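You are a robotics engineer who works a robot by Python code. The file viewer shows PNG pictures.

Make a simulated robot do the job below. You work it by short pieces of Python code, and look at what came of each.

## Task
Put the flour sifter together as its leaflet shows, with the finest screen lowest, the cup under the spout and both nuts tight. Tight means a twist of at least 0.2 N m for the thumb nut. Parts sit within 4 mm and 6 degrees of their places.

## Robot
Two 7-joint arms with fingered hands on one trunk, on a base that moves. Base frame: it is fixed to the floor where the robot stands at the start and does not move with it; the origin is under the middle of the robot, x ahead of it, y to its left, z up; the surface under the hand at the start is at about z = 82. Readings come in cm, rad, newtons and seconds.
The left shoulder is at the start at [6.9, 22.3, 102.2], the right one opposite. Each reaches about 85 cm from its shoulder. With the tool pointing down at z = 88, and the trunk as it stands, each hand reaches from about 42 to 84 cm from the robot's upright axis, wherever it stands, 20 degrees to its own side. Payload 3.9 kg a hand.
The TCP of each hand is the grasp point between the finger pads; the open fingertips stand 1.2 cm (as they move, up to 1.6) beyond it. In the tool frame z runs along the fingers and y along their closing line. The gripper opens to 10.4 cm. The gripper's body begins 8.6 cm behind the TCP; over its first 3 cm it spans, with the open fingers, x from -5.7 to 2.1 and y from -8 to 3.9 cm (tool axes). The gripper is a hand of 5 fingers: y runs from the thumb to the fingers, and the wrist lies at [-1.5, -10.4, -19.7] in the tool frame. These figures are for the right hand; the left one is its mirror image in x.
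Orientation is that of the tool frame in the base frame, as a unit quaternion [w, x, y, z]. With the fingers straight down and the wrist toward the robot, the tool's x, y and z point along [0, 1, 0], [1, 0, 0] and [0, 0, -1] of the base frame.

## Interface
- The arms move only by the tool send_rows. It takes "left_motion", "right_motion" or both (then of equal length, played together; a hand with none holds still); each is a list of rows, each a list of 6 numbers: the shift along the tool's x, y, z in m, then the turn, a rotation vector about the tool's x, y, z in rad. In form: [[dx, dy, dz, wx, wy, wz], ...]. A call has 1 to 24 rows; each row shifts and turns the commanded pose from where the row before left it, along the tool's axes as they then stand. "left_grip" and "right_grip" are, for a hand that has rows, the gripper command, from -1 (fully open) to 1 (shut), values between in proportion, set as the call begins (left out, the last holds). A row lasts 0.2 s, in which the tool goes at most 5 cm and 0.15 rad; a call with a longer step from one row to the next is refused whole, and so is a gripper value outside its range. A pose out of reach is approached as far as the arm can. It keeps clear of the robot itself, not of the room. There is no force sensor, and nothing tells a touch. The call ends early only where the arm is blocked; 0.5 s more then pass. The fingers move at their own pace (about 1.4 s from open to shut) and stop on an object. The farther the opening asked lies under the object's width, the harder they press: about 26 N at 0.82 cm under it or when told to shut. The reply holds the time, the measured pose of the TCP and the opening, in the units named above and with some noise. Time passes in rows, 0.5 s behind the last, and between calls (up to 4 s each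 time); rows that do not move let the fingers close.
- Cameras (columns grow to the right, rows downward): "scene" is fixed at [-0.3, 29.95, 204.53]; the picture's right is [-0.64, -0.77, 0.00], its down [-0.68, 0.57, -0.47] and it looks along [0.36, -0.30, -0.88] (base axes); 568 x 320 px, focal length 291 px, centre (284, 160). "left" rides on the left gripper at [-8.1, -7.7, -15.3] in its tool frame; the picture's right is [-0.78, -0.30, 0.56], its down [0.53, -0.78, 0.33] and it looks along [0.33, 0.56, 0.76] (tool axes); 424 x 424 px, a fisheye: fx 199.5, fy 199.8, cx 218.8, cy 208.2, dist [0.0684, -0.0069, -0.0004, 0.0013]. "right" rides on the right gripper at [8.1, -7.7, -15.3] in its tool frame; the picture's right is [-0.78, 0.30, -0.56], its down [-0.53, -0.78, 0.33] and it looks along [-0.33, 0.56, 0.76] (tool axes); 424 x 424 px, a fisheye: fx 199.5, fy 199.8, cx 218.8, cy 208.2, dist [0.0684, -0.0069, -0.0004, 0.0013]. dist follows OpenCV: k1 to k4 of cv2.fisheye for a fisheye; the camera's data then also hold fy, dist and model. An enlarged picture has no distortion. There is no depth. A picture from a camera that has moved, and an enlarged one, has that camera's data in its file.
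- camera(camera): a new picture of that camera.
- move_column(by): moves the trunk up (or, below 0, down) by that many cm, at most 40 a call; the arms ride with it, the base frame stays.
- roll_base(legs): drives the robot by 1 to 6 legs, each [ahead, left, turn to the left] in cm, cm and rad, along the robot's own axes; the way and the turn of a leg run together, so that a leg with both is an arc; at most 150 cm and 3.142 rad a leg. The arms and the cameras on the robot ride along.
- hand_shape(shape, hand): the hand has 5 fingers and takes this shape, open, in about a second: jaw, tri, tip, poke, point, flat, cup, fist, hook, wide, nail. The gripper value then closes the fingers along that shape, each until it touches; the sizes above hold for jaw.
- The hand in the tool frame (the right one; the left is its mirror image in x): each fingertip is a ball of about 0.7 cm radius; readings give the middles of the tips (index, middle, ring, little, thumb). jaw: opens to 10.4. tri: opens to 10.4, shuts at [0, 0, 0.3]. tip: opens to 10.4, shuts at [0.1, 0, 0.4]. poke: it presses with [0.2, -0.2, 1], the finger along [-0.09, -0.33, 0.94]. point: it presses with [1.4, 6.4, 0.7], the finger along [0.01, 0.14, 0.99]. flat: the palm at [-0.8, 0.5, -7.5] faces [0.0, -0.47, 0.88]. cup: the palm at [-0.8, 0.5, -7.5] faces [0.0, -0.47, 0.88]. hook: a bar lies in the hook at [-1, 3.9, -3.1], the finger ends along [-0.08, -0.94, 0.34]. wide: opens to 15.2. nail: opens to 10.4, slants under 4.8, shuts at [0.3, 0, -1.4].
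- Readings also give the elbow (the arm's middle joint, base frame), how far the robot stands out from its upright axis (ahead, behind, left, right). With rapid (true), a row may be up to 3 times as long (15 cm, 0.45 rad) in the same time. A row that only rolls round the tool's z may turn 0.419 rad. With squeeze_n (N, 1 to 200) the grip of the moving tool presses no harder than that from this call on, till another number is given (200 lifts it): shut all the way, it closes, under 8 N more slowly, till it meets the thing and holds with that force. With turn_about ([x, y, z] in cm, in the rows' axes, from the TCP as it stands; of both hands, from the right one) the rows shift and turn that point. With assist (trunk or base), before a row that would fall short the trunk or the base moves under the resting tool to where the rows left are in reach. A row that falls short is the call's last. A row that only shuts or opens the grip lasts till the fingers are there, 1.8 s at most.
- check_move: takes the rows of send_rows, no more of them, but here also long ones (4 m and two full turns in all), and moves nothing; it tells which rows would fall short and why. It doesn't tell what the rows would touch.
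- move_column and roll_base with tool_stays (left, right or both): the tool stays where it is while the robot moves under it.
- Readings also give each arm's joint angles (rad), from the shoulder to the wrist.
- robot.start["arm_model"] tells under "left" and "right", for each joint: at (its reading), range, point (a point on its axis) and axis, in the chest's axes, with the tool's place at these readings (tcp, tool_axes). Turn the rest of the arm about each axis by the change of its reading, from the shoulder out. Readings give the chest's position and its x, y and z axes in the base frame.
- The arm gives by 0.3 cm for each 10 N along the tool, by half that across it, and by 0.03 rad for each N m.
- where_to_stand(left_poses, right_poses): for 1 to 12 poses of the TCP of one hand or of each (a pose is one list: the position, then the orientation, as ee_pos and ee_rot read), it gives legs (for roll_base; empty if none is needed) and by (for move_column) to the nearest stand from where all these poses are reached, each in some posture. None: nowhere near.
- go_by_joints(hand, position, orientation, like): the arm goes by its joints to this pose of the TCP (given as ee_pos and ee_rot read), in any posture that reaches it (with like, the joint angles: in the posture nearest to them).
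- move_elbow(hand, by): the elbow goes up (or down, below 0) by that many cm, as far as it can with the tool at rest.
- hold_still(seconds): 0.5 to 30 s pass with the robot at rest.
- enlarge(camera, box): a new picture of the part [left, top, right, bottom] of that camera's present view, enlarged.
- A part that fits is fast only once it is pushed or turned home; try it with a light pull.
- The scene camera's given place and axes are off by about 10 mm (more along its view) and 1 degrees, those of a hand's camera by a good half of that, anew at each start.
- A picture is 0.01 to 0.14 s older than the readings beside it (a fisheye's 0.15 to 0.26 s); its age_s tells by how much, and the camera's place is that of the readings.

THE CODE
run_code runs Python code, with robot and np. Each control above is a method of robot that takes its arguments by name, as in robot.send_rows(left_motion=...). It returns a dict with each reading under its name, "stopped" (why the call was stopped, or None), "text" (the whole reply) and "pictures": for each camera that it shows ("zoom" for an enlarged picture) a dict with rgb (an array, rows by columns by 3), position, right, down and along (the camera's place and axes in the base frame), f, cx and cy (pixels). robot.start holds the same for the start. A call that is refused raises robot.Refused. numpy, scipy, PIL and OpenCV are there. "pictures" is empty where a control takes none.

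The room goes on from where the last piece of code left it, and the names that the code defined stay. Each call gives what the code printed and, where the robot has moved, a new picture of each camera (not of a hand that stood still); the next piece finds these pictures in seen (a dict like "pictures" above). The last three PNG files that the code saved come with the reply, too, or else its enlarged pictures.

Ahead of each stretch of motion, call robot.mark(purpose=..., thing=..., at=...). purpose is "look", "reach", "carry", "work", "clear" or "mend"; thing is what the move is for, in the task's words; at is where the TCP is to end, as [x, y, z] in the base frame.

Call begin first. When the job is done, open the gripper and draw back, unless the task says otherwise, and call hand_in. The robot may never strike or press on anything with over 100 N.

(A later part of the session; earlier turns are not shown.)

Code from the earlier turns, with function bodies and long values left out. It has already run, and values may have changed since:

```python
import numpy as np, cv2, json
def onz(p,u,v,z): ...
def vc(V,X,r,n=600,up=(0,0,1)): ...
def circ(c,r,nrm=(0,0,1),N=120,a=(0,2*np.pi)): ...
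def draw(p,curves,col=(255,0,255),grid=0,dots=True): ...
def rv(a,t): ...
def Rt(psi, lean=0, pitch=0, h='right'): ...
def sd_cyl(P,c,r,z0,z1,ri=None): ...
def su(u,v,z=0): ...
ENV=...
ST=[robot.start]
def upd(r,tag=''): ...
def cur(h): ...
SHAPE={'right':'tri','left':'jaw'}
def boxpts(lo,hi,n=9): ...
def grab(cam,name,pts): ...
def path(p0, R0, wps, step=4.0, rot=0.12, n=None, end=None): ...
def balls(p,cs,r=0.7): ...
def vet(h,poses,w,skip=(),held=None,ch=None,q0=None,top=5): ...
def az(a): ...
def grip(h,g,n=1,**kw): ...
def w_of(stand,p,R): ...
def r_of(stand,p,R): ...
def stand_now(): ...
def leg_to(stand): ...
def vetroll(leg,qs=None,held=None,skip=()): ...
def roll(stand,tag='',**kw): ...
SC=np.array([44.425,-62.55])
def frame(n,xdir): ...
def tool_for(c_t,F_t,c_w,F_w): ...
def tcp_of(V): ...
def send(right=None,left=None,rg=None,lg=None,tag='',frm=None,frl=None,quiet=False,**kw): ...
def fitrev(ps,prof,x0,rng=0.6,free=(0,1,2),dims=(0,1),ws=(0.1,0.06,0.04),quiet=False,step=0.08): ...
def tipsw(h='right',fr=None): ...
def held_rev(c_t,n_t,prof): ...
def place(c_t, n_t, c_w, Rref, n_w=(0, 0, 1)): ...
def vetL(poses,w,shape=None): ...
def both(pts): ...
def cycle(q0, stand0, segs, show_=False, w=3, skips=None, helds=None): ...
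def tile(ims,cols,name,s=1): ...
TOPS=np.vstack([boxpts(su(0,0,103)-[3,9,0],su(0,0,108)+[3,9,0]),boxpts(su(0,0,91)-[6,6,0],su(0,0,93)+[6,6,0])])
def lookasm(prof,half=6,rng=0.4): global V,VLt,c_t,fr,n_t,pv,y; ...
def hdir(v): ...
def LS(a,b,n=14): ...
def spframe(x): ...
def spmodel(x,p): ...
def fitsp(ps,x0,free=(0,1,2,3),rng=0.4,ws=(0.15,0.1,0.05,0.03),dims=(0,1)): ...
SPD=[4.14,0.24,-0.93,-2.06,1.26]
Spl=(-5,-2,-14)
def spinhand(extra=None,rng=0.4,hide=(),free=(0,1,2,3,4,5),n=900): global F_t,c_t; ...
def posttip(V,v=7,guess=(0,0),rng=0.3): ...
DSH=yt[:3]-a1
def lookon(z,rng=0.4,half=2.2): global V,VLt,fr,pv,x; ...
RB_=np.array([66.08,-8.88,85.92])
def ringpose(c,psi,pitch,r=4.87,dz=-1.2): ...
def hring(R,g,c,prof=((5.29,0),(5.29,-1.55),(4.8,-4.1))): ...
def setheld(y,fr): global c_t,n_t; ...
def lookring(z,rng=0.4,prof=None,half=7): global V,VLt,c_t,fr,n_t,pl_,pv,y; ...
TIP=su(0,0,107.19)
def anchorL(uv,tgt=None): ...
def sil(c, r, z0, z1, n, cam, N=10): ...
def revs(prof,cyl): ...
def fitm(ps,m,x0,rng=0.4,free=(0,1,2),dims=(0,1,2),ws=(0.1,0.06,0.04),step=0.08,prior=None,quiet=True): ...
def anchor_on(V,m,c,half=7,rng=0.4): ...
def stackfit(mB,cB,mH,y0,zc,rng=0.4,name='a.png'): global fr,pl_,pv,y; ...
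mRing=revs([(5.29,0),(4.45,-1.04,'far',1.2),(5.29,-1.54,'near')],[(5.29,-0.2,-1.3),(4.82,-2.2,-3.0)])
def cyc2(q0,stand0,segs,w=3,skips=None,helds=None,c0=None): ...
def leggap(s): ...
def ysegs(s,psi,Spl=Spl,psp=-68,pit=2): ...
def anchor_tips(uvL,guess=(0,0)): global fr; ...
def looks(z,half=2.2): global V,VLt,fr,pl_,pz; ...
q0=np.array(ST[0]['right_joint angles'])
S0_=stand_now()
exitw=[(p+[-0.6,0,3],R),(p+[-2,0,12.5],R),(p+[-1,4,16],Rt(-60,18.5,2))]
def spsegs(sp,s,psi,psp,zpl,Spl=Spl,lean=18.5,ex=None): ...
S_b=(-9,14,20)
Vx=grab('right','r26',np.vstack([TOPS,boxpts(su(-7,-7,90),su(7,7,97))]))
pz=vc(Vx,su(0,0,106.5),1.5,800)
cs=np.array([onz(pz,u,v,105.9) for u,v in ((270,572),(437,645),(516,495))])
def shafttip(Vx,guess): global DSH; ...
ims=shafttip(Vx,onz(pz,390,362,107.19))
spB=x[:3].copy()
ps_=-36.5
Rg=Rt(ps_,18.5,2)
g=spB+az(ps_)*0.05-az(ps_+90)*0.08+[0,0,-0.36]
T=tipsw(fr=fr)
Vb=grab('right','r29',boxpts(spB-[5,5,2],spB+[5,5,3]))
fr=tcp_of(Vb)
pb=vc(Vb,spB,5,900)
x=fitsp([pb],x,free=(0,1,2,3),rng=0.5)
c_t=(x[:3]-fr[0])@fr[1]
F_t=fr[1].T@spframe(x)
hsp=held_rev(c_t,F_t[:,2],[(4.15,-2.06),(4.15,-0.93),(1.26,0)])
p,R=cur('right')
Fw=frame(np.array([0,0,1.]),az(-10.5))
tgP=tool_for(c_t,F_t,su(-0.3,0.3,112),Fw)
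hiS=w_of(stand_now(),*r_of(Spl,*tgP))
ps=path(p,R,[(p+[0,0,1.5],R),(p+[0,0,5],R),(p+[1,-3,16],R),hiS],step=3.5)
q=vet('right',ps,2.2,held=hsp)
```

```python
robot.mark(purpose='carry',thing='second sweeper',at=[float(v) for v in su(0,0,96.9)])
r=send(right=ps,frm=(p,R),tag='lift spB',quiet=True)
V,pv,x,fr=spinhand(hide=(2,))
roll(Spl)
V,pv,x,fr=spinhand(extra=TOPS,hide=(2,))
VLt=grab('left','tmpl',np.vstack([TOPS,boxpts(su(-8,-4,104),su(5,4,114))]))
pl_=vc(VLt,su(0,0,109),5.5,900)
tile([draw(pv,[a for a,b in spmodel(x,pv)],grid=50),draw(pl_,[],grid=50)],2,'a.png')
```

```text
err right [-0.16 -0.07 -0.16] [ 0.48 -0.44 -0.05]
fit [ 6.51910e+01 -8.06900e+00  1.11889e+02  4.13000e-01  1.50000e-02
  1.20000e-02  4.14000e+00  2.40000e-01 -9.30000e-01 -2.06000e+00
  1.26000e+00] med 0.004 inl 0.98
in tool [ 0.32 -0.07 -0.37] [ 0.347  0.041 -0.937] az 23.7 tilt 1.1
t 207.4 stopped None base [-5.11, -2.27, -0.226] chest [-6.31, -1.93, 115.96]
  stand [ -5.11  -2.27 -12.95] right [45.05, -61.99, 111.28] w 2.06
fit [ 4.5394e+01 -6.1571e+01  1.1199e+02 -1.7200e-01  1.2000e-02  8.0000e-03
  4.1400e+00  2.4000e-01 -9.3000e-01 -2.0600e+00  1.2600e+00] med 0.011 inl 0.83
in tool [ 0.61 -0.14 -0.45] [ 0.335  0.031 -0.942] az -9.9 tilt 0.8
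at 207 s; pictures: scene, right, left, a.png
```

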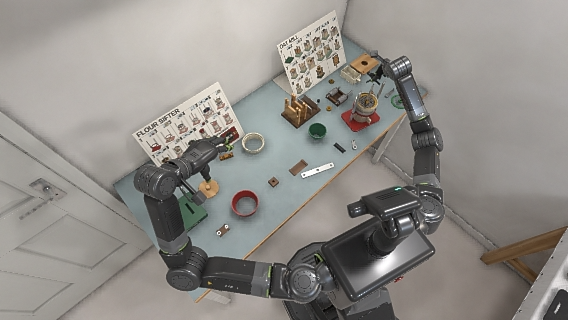

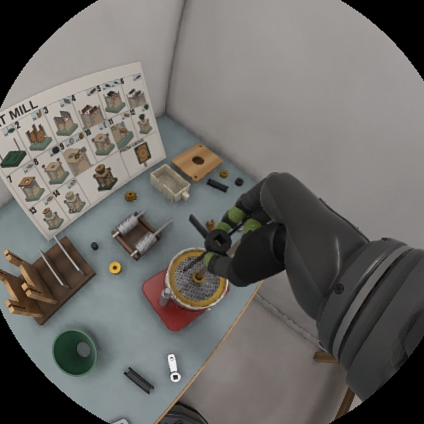

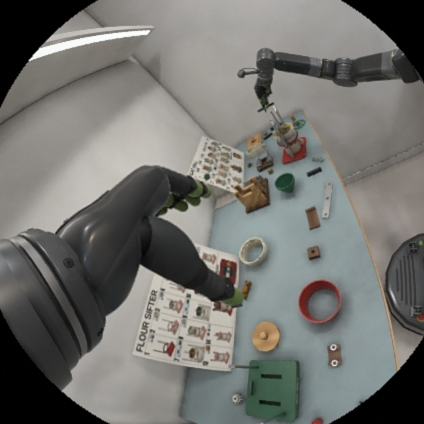

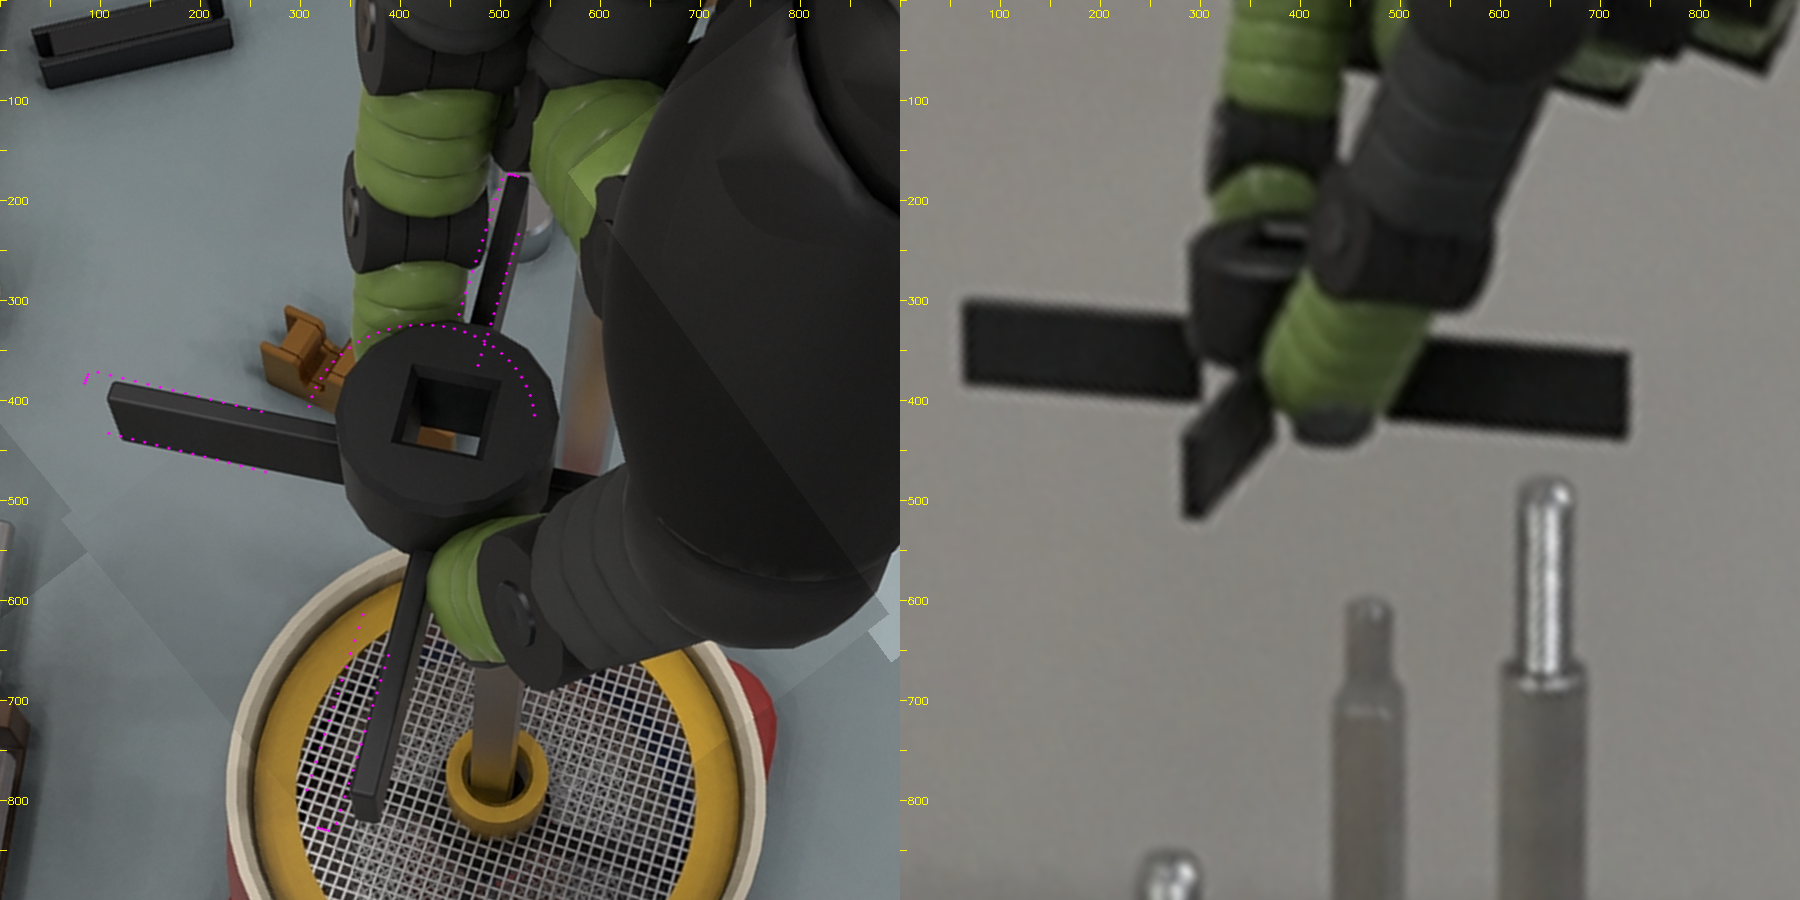

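```python
im2=anchor_tips((469,603))
c_t=np.array([0.32,-0.07,-0.37]); c=fr[0]+fr[1]@c_t
pv=vc(V,c-[0,0,0.7],5.2,900); pv['hide']=(2,); pl_=vc(VLt,su(0,0,109),5.5,900); pl_['hide']=(3,)
x1=fitsp([pv],list(c)+[np.radians(-9.0),0.015,0.005]+SPD,free=(0,1,2,3,4,5),rng=0.1)
x2=fitsp([pv,pl_],x1,free=(0,1,2,3,4,5),rng=None,ws=(0.2,0.1,0.05,0.03))
print(np.round(x1[:3]-TIP,2),np.round(x2[:3]-TIP,2),np.degrees(x1[3]))
c_t=(x1[:3]-fr[0])@fr[1]; F_t=fr[1].T@spframe(x1); print(c_t)
tile([draw(pv,[a for a,b in spmodel(x1,pv)]),draw(pl_,[a for a,b in spmodel(x1,pl_)]+[circ(TIP,0.2,N=16)],grid=50)],2,'a.png')
```

```text
post seen at [-0.11 -0.09  0.  ]
left shift [ 0.24 -0.02  0.16]
fit [ 4.52770e+01 -6.18000e+01  1.11974e+02 -1.36000e-01  0.00000e+00
 -2.20000e-02  4.14000e+00  2.40000e-01 -9.30000e-01 -2.06000e+00
  1.26000e+00] med 0.011 inl 0.86
fit [ 4.52510e+01 -6.17690e+01  1.11986e+02 -1.27000e-01  1.10000e-02
  8.00000e-03  4.14000e+00  2.40000e-01 -9.30000e-01 -2.06000e+00
  1.26000e+00] med 0.008 inl 0.84
[0.85 0.75 4.78] [0.83 0.78 4.8 ] -7.792290732578072
[ 0.35486247 -0.12544879 -0.52104762]
at 207 s; pictures: a.png
```

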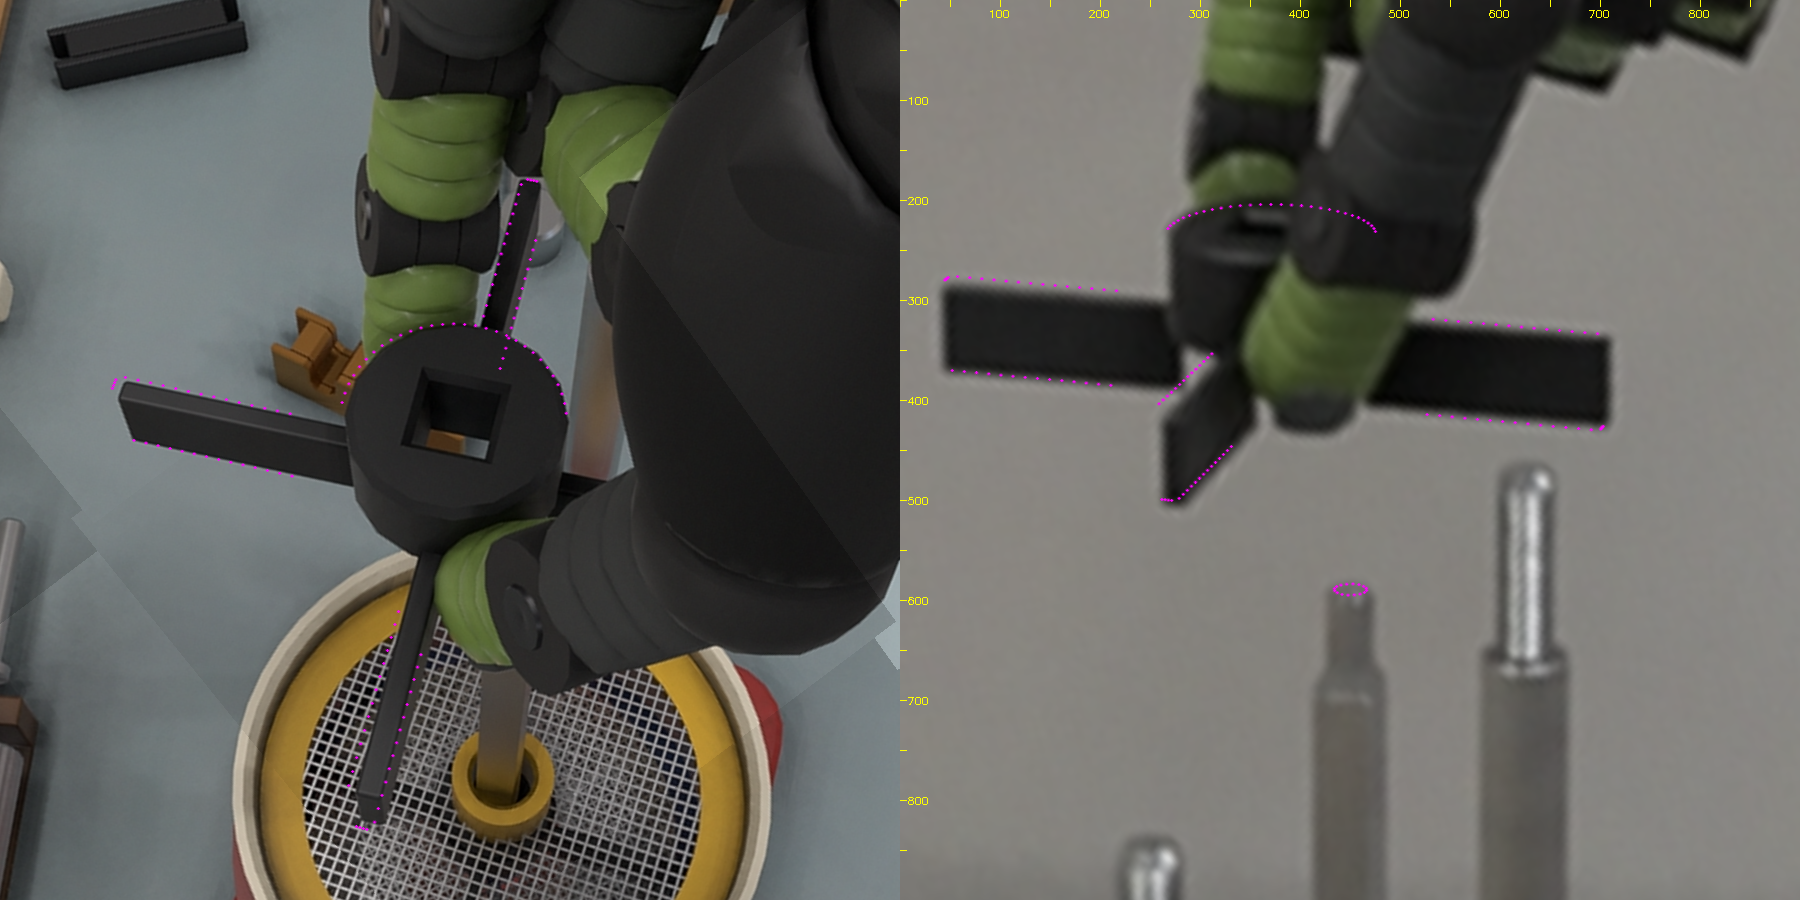

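```python
c_t=(x2[:3]-fr[0])@fr[1]; F_t=fr[1].T@spframe(x2)
p,R=fr; Rn=rv([0,0,1],np.radians(-3.0))@R; c=p+R@c_t; pn=c+[-0.80,-0.83,0]-Rn@c_t
ps=path(p,R,[(pn+[0,0,-2.8],Rn)],step=1.2)+[(pn+[0,0,-z_],Rn) for z_ in (3.3,3.8,4.25,4.6)]
r=send(right=ps,frm=fr,tag='spB on tip',quiet=True)
pz,pl_=lookon(106.5,rng=0.1)
```

```text
err right [-0.23  0.1   0.05] [-0.02  0.26  0.09]
fit [ 4.44020e+01 -6.24610e+01  1.07522e+02 -1.84000e-01  2.00000e-02
  8.00000e-03  4.14000e+00  2.40000e-01 -9.30000e-01 -2.06000e+00
  1.26000e+00] med 0.006 inl 0.97
in tool [ 0.29 -0.13 -0.42] [ 0.338  0.031 -0.941] az -10.6 tilt 1.2
at 210 s; pictures: scene, right, a.png
```

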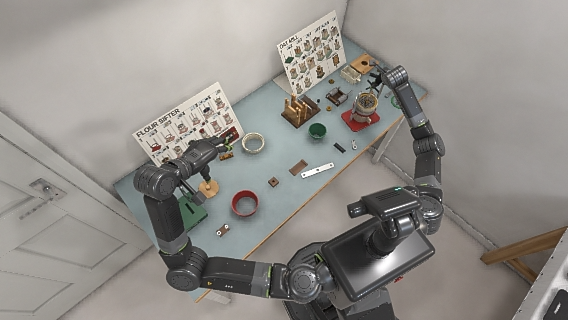

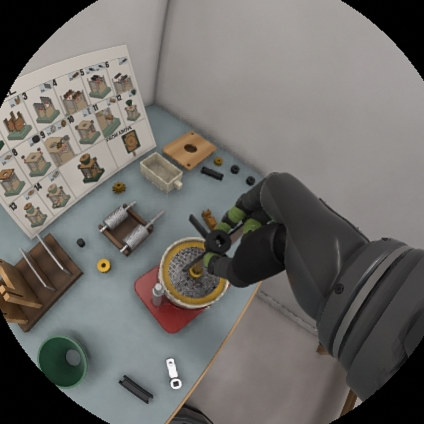

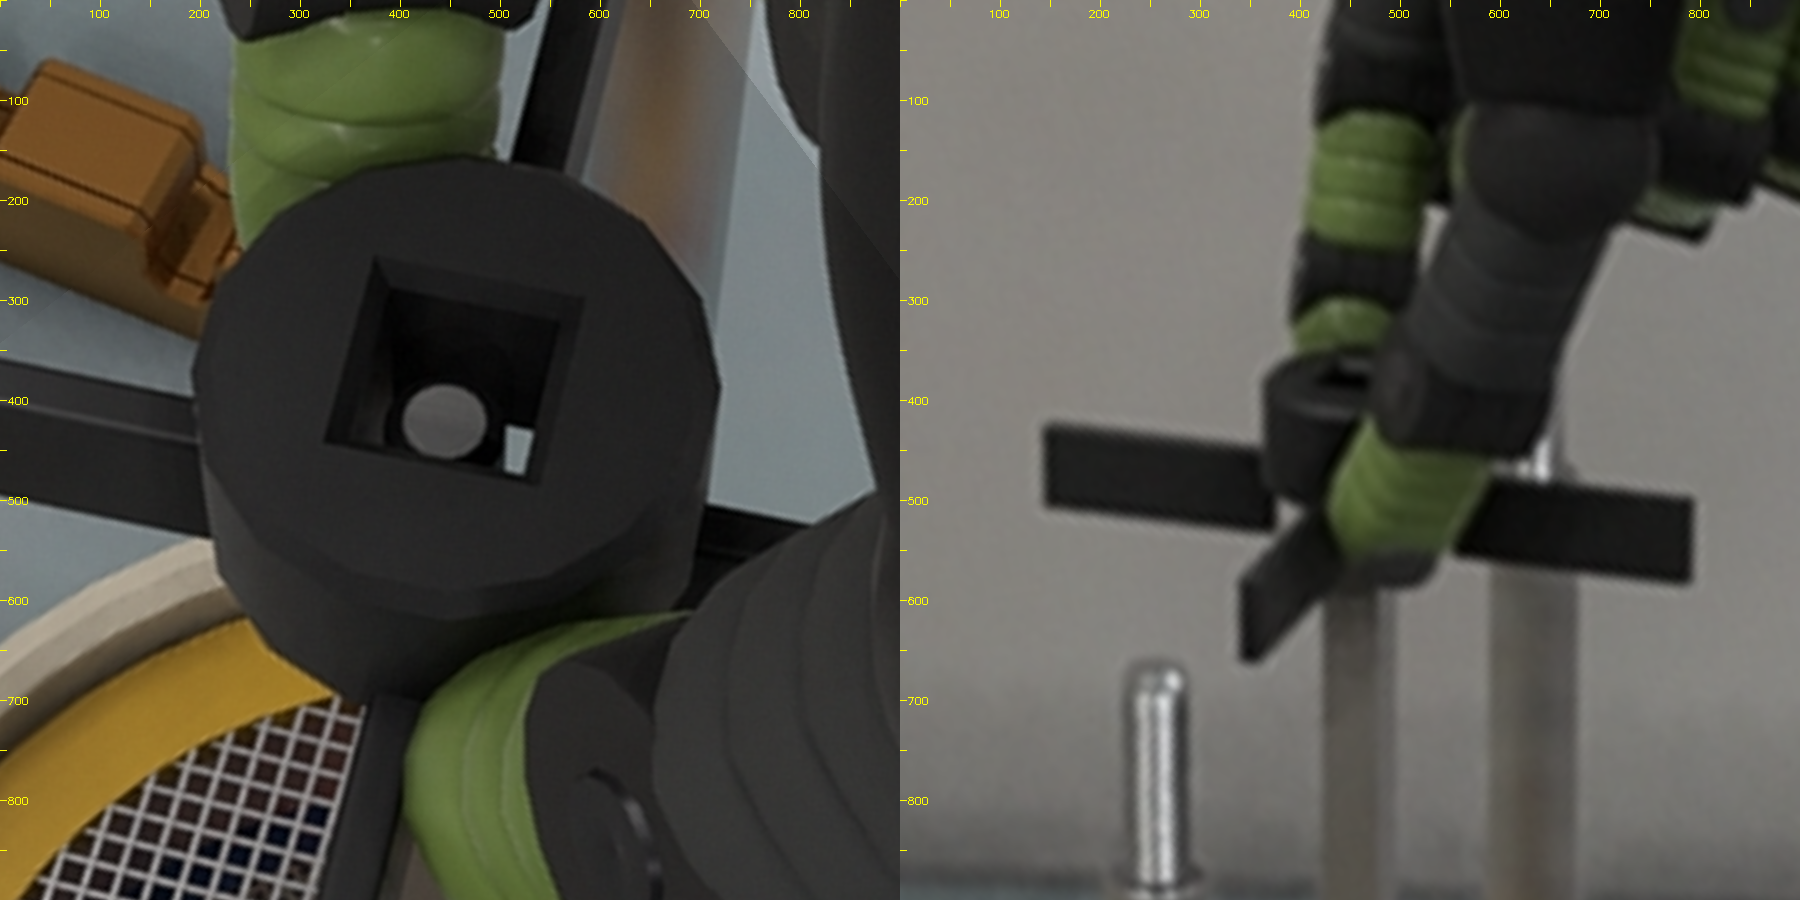

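```python
p,R=fr; d=np.array([0.08,0.04,0])
ps=[(p+d+[0,0,-z_],R) for z_ in (0.3,0.8,1.5,2.4,3.7,5.2,6.7,8.0,9.0,9.6,9.85)]; vet('right',ps,2.2)
r=send(right=ps,frm=fr,tag='slide spB',quiet=True)
V,VLt,fr=both(np.vstack([TOPS,boxpts(su(-7,-7,92),su(7,7,101))]))
tile([draw(vc(W_,su(0,0,96.5),6,900),[],grid=50) for W_ in (V,VLt)],2,'a.png')
```

```text
rows 11 margin 0.41 (row 0 j6) dq 0.04 q [1.0, 0.88, -0.56, 1.38, 0.54, -1.42, 1.25] sw 54 elb [5.0, -52.0, 105.0] [(0.4, 'shaft', 'middle', 3), (1.6, 'postR', 'ring', 4), (2.0, 'ring1', 'index', 10), (2.4, 'sp1', 'thumb', 10), (3.4, 'postL', 'thumb', 5)]
  err right [-0.03  0.   -0.17] [ 0.   -0.06 -0.11]
at 212 s; pictures: scene, right, a.png
```

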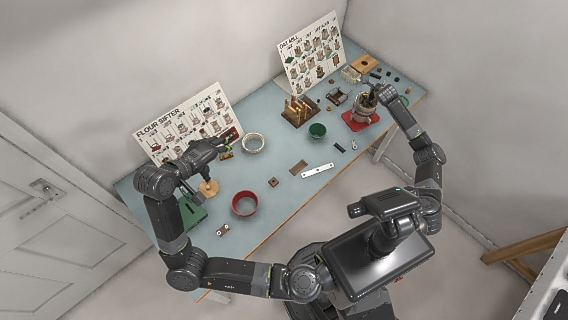

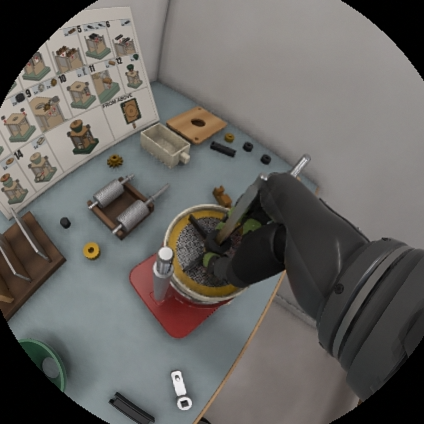

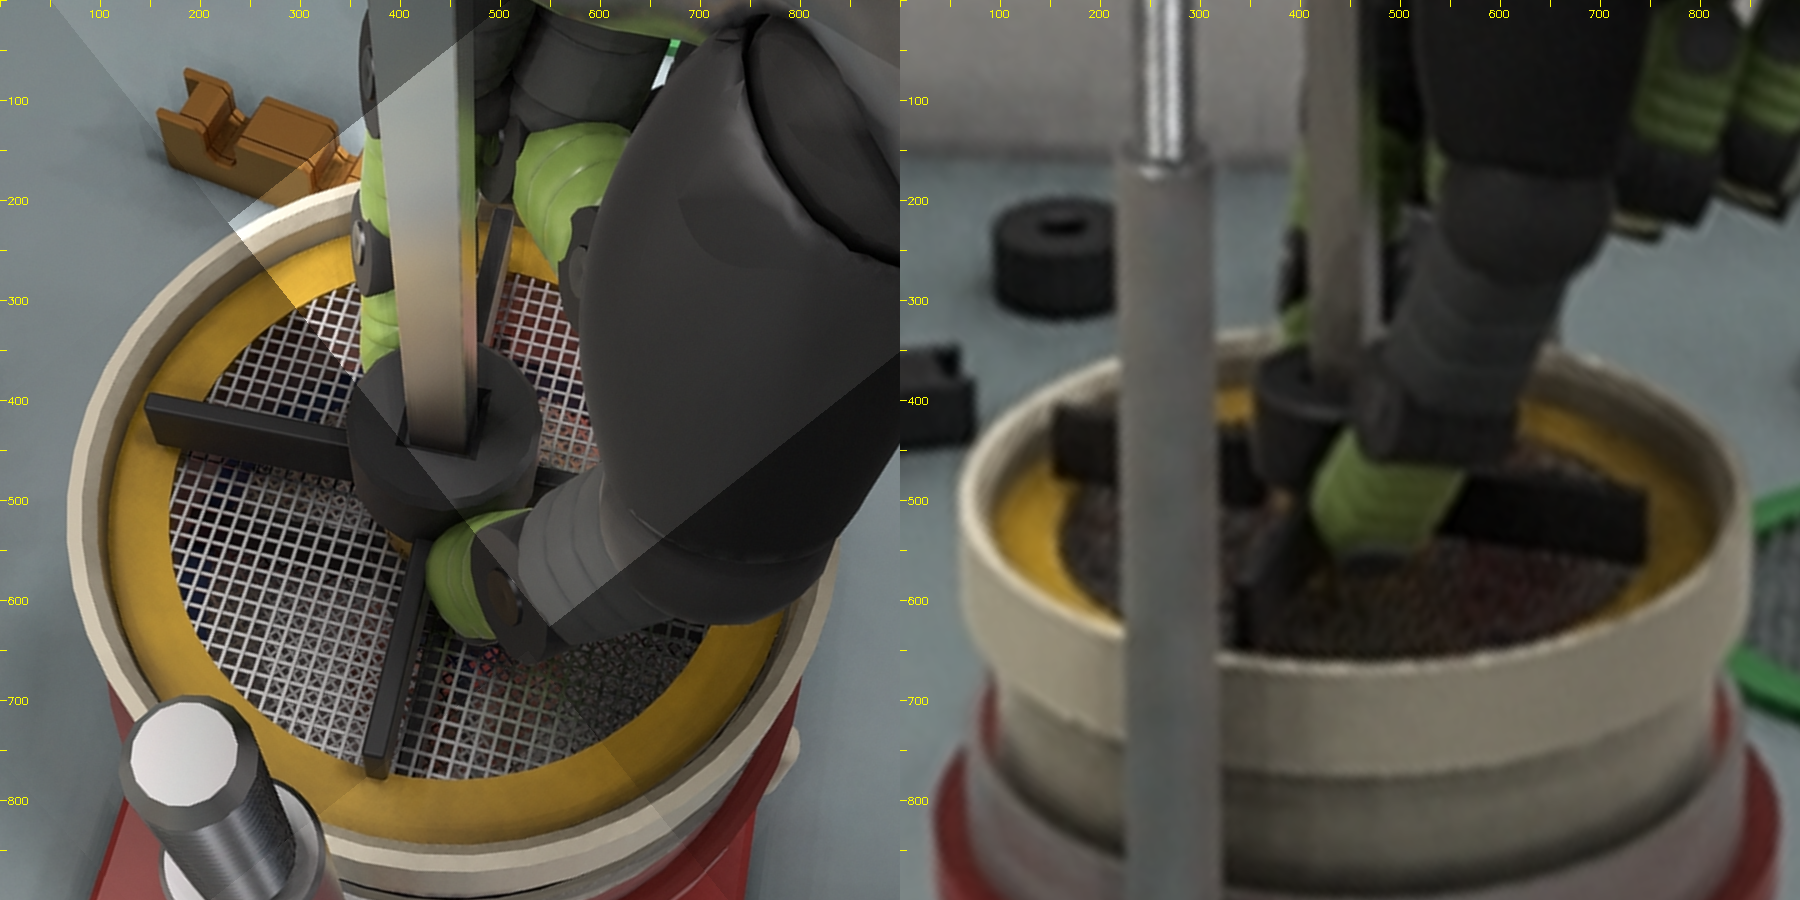

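```python
p,R=fr
r=send(right=[(p+[-0.05,0,-0.22],R)],frm=fr,tag='seat spB',quiet=True)
p,R=cur('right')
robot.mark(purpose='clear',thing='second sweeper',at=[float(v) for v in p+[-1,4,15]])
grip('right',0.27)
V,VLt,fr=both(np.vstack([TOPS,boxpts(su(-7,-7,92),su(7,7,101))]))
tile([draw(vc(W_,su(0,0,96.5),6,900),[],grid=50) for W_ in (V,VLt)],2,'a.png')
ENV['sp1']=lambda P:sd_cyl(P,SC,1.3,91.8,97.25)
p,R=cur('right'); q0=np.array(ST[0]['right_joint angles']); S0_=stand_now()
exitw=[(p+[-0.6,0,3],R),(p+[-2,0,12],R),(p+[-1,5,15],Rt(-58,16,5))]
SHAPE['right']='tri'
for psi,pit in ((0,9),(10,9),(0,20)):
    g,Rg=ringpose(RB_,psi,pit); gp,Rp=ringpose(su(0,0,99.2),-25,26); h_=hring(Rg,g,RB_); print(psi,pit)
    segs=[('move',exitw+[(g+[-6,-8,16],Rt(psi-10,3,pit+4)),(g+[0,0,4],Rg),(g,Rg)]),('move',[(g+[0,0,5],Rg),(g+[-8,-10,22],Rt(-10,0,20)),(gp+[0,0,14.2],Rp)]),('move',[(gp,Rp)])]
    cycle(q0,S0_,segs,show_=True,w=2.2,skips={0:('ringB','shaft','funnel','ring1','sp1'),1:('ringB',),2:()})
SHAPE['right']='tip'
```

```text
err right [-0.14 -0.01  0.18] [-0.   -0.03  0.11]
grip t 214.3 None w 4.14 [[0.06, 2.58, 0.43], [-0.91, -0.44, -4.82], [-2.5, -0.66, -5.77], [-3.7, -0.83, -6.46], [0.11, -3.04, 0.24]]
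0 9
  rows 23 margin 0.28 (row 9 j6) dq 0.16 q [1.18, -0.07, -1.15, 0.9, 0.42, -0.99, 0.78] sw 57 elb [22.0, -27.0, 103.0] [(1.2, 'postR', 'middle', 0), (1.7, 'table', 'thumb', 22), (3.7, 'postL', 'thumb', 0), (6.5, 'sring', 'middle', 0), (9.2, 'cup', 'middle', 0)]
  rows 20 margin 0.34 (row 0 j2) dq 0.15 q [1.08, 1.23, -0.56, 1.74, 0.88, -1.14, 0.57] sw 63 elb [-4.0, -57.0, 111.0] [(3.1, 'table', 'thumb', 0), (5.7, 'shaft', 'middle', 19), (6.1, 'postL', 'index', 17), (9.0, 'postR', 'middle', 19), (10.7, 'leaf1', 'index', 0)]
  rows 6 margin 0.73 (row 3 j4) dq 0.09 q [0.72, 1.29, -0.63, 1.78, 0.63, -0.8, 0.86] sw 79 elb [-7.0, -56.0, 109.0] [(1.1, 'ring1', 'thumb', 5), (1.7, 'shaft', 'middle', 3), (1.8, 'sp1', 'middle', 5), (4.1, 'funnel', 'thumb', 5), (4.5, 'postL', 'index', 3)]
10 9
  rows 23 margin 0.31 (row 6 j6) dq 0.16 q [1.17, -0.02, -1.1, 0.91, 0.56, -0.91, 0.52] sw 55 elb [22.0, -29.0, 102.0] [(1.2, 'postR', 'middle', 0), (1.7, 'table', 'thumb', 22), (3.7, 'postL', 'thumb', 0), (6.5, 'sring', 'middle', 0), (9.2, 'cup', 'middle', 0)]
  rows 20 margin 0.39 (row 0 j2) dq 0.15 q [1.05, 1.21, -0.52, 1.74, 0.87, -1.15, 0.56] sw 61 elb [-3.0, -56.0, 111.0] [(3.1, 'table', 'thumb', 0), (5.7, 'shaft', 'index', 19), (6.1, 'postL', 'index', 17), (9.0, 'postR', 'middle', 19), (10.6, 'leaf1', 'middle', 0)]
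  rows 6 margin 0.73 (row 3 j4) dq 0.09 q [0.67, 1.27, -0.56, 1.78, 0.63, -0.81, 0.83] sw 77 elb [-7.0, -56.0, 108.0] [(1.1, 'ring1', 'thumb', 5), (1.7, 'shaft', 'middle', 3), (1.8, 'sp1', 'middle', 5), (4.1, 'funnel', 'thumb', 5), (4.5, 'postL', 'index', 3)]
0 20
  rows 23 margin 0.31 (row 7 j6) dq 0.15 q [1.11, 0.01, -1.21, 1.08, 0.18, -0.92, 1.0] sw 59 elb [21.0, -29.0, 100.0] [(1.2, 'postR', 'middle', 0), (1.4, 'table', 'thumb', 22), (3.7, 'postL', 'thumb', 0), (6.5, 'sring', 'middle', 0), (9.2, 'cup', 'middle', 0)]
  rows 20 margin 0.39 (row 10 j6) dq 0.12 q [1.1, 1.24, -0.58, 1.74, 0.88, -1.13, 0.58] sw 64 elb [-4.0, -57.0, 111.0] [(2.8, 'table', 'thumb', 0), (5.7, 'shaft', 'index', 19), (6.1, 'postL', 'index', 17), (9.0, 'postR', 'middle', 19), (10.9, 'leaf1', 'index', 0)]
  rows 6 margin 0.73 (row 3 j4) dq 0.09 q [0.74, 1.3, -0.65, 1.78, 0.63, -0.79, 0.87] sw 79 elb [-7.0, -56.0, 109.0] [(1.1, 'ring1', 'thumb', 5), (1.7, 'shaft', 'middle', 3), (1.8, 'sp1', 'index', 5), (4.1, 'funnel', 'thumb', 5), (4.5, 'postL', 'index', 3)]
at 214 s; pictures: scene, right, a.png
```

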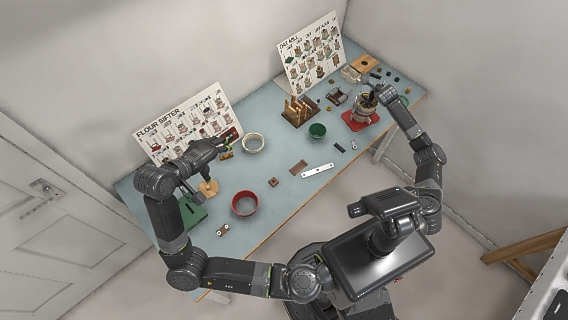

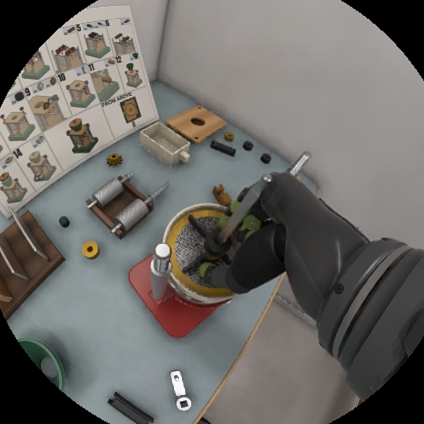

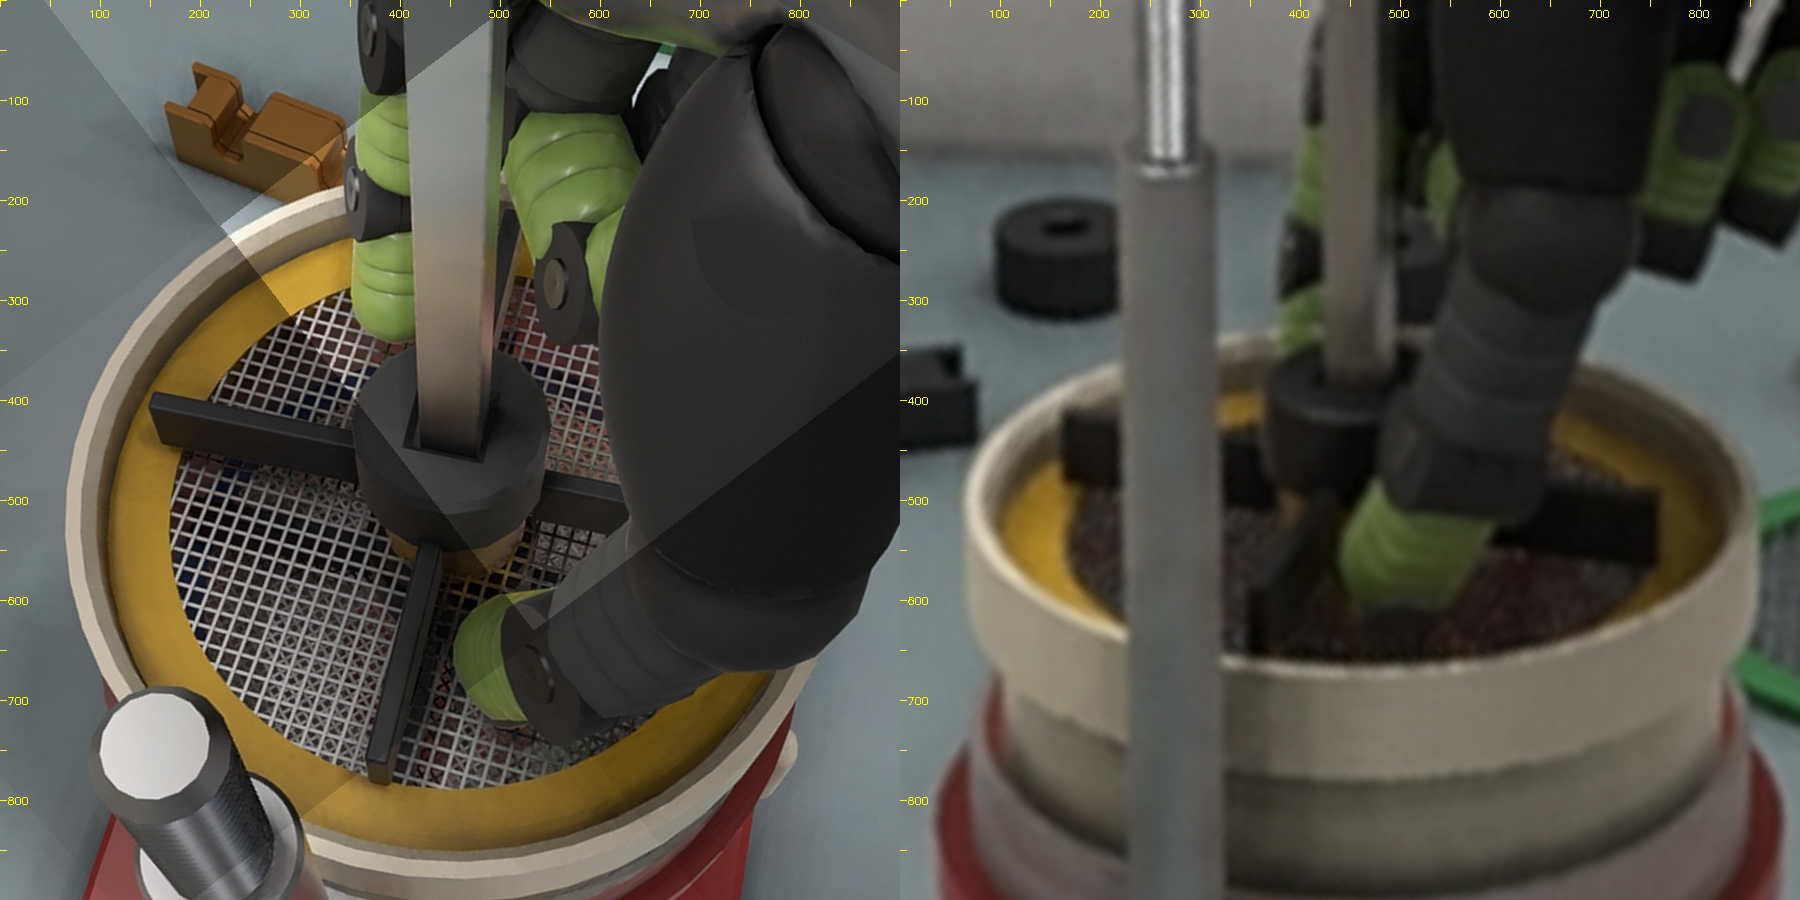

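```python
RCT,RNT=np.array([0.0,4.86,0.79]),np.array([0.0,0.442,-0.897])
ps=path(p,R,exitw); q=vet('right',ps,4.1); r=send(right=ps,frm=(p,R),tag='exit',quiet=True)
Vx=grab('right','r30',np.vstack([TOPS,boxpts(su(-7,-7,90),su(7,7,98))]))
g,Rg=place(RCT,RNT,RB_,Rt(5,0,26))
robot.mark(purpose='reach',thing='second ring',at=[float(v) for v in g])
r=upd(robot.hand_shape(shape='tri',hand='right'),'tri'); SHAPE['right']='tri'
p,R=cur('right')
ps=path(p,R,[(g+[-6,-10,17],Rt(-10,3,22)),(g+[0,0,4.2],Rg)]); q=vet('right',ps,5); vet('right',path(*ps[-1],[(g,Rg)]),3.2,q0=q); vetL(ps,5)
r=send(right=ps,frm=(p,R),rg=0.37,tag='hover ringB')
Vb=grab('right','r31',boxpts(RB_-[7,7,4],RB_+[7,7,4])); fr=tcp_of(Vb)
pb=vc(Vb,RB_-[0,0,1],7,900)
y=fitm([pb],mRing,RB_,rng=0.6,quiet=False,step=0.1)
tile([draw(pb,[a for a,b in mRing(y,pb)]+balls(pb,[tipsw(fr=fr)[i] for i in (0,1,4)]),grid=50),vc(Vx,su(0,0,96),7,900)],2,'a.png')
```

```text
rows 7 margin 0.31 (row 6 j6) dq 0.08 q [1.29, 0.87, -0.56, 1.49, 0.65, -1.7, 1.03] sw 48 elb [8.0, -53.0, 110.0] [(0.8, 'shaft', 'middle', 0), (0.8, 'sp1', 'index', 0), (1.3, 'postR', 'index', 1), (1.6, 'ring1', 'thumb', 0), (3.5, 'postL', 'thumb', 0)]
  err right [-0.07  0.12 -0.15] [-0.21 -0.24 -0.37]
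  rows 17 margin 0.28 (row 2 j6) dq 0.13 q [1.1, 0.09, -1.18, 1.2, 0.14, -0.85, 0.96] sw 58 elb [20.0, -32.0, 100.0] [(1.7, 'ringB', 'thumb', 16), (4.1, 'postL', 'middle', 1), (4.2, 'table', 'thumb', 16), (4.4, 'shaft', 'middle', 0), (10.3, 'postR', 'middle', 0)]
  rows 2 margin 0.47 (row 1 j2) dq 0.04 q [1.04, 0.07, -1.2, 1.12, 0.06, -0.76, 1.01] sw 57 elb [20.0, -31.0, 99.0] [(0.4, 'ringB', 'ring', 1), (0.4, 'table', 'thumb', 1), (9.6, 'leaf1', 'middle', 1), (10.2, 'hopper', 'cam', 1), (15.3, 'gfun', 'fore', 1)]
  to left hand 23.9 at row 11
t 221.9 stopped None base [-5.11, -2.27, -0.226] chest [-6.18, -1.77, 115.84]
  right [61.13, -9.33, 88.71] [0.152, 0.656, 0.721, 0.165] w 3.33 q [1.1, 0.1, -1.18, 1.23, 0.15, -0.87, 0.95] elb [20.26, -32.07, 100.31] sw 59
  err right [-0.26 -0.04  0.03] [-0.18  0.3   0.37]
fit [66.655 -8.977 85.651  0.     0.     0.   ] med 0.009 inl 0.73
at 222 s; pictures: scene, right, a.png
```

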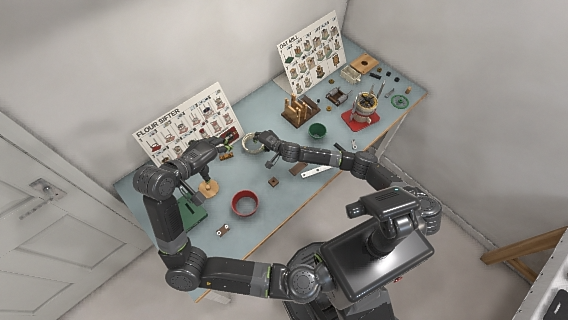

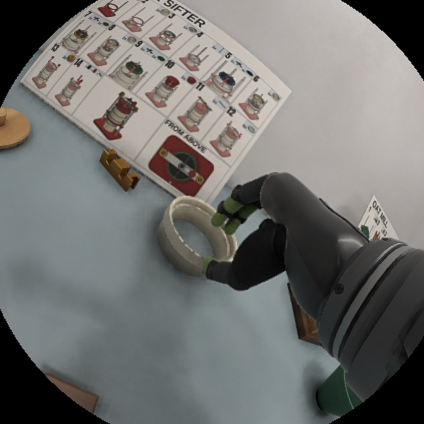

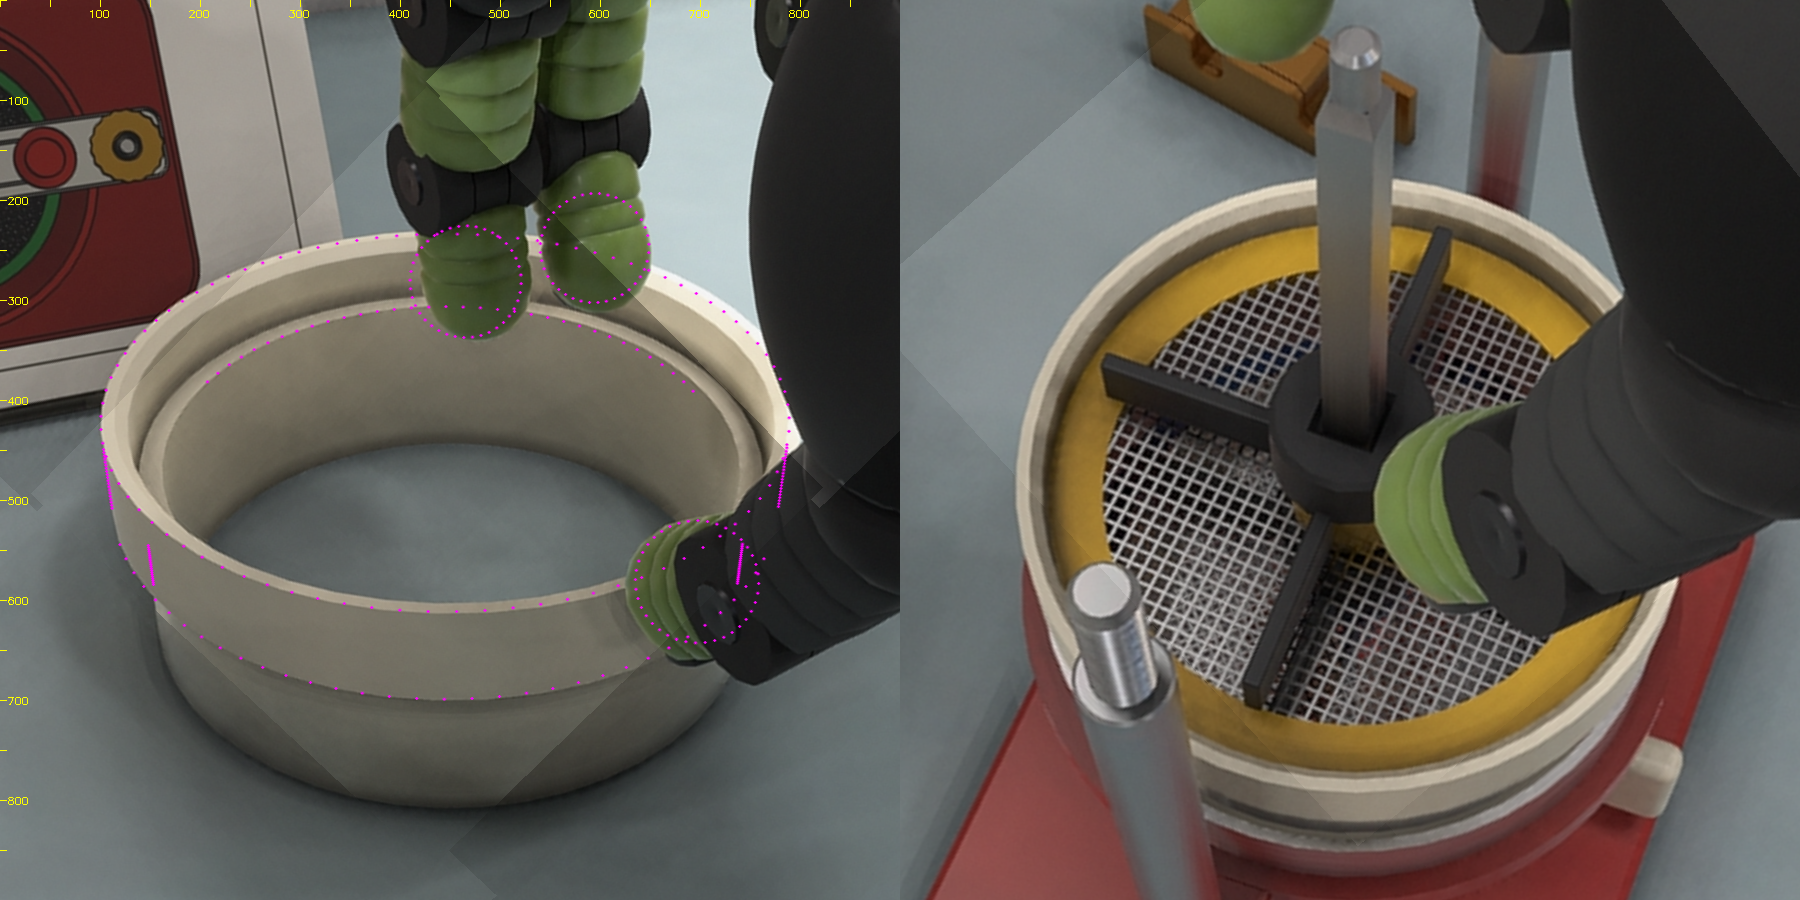

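```python
y=fitm([pb],mRing,[66.3,-8.9,85.9],rng=0.5,dims=(0,1),free=(0,1,2),quiet=False,step=0.06); print(fr[0])
RB_=y[:3].copy(); g,Rg=place(RCT,RNT,RB_,Rt(5,0,26)); g=g+[0,0,0.1]; print(g)
tile([draw(pb,[a for a,b in mRing(y,pb)])],1,'a.png')
```

```text
fit [66.385 -8.968 85.849  0.     0.     0.   ] med 0.011 inl 0.8
[61.16835293 -9.36196867 88.83928518]
[61.69407798 -9.37859908 84.50951088]
at 222 s; pictures: a.png
```

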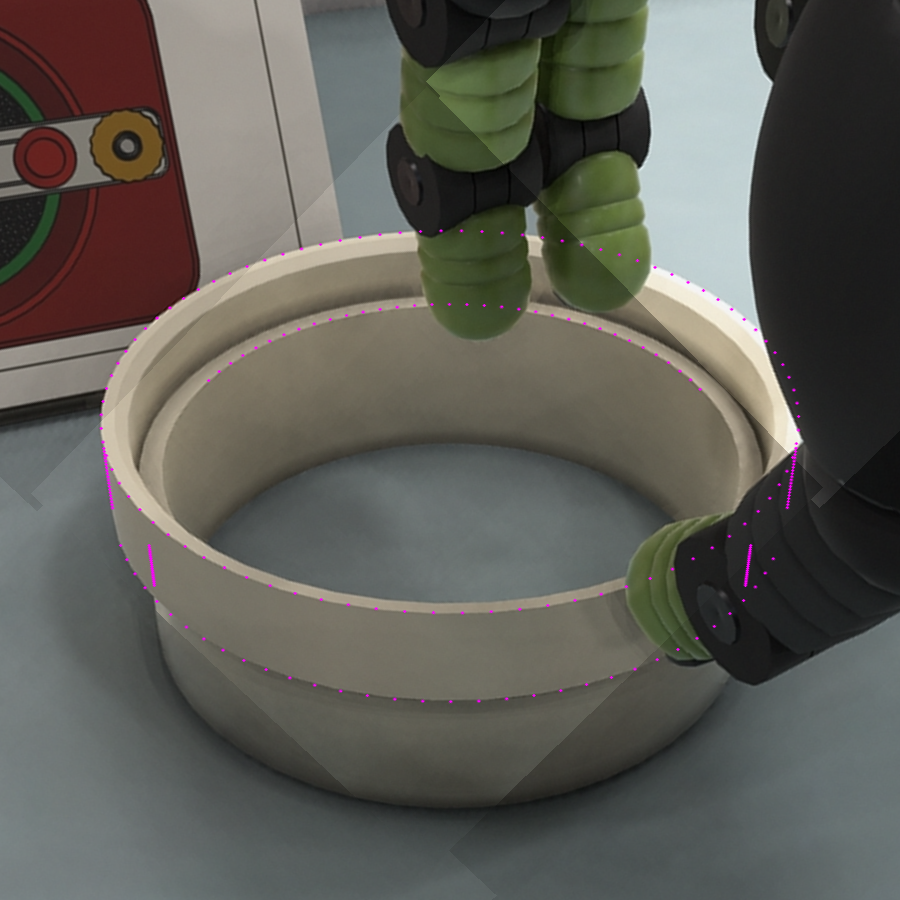

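```python
g=np.array([61.58,-9.35,84.6])
r=send(right=path(*fr,[(g+[0,0,2.5],Rg),(g,Rg)],step=1.4),frm=fr,tag='down ringB',quiet=True)
V,VLt,fr=both(boxpts(RB_-[9,7,4],RB_+[7,7,3]))
pb=vc(V,RB_-[0,0,1],7,900); y=fitm([pb],mRing,RB_,rng=0.3,dims=(0,1),quiet=False,step=0.06)
T=tipsw(fr=fr); print([(round(float(np.linalg.norm((T[i]-y[:3])[:2])),2),round(float(T[i][2]-y[2]),2)) for i in (0,1,4)],np.round((y[:3]-fr[0])@fr[1],2))
tile([draw(pb,[a for a,b in mRing(y,pb)]+balls(pb,[T[i] for i in (0,1,4)])),vc(VLt,RB_-[2,0,1],7,900)],2,'a.png')
```

```text
err right [0.05 0.15 0.03] [ 0.16 -0.18 -0.3 ]
fit [66.384 -8.773 85.706  0.     0.     0.   ] med 0.008 inl 0.71
[(2.65, -0.43), (2.63, -0.34), (6.81, -2.38)] [0.01 4.75 1.19]
at 223 s; pictures: scene, right, a.png
```

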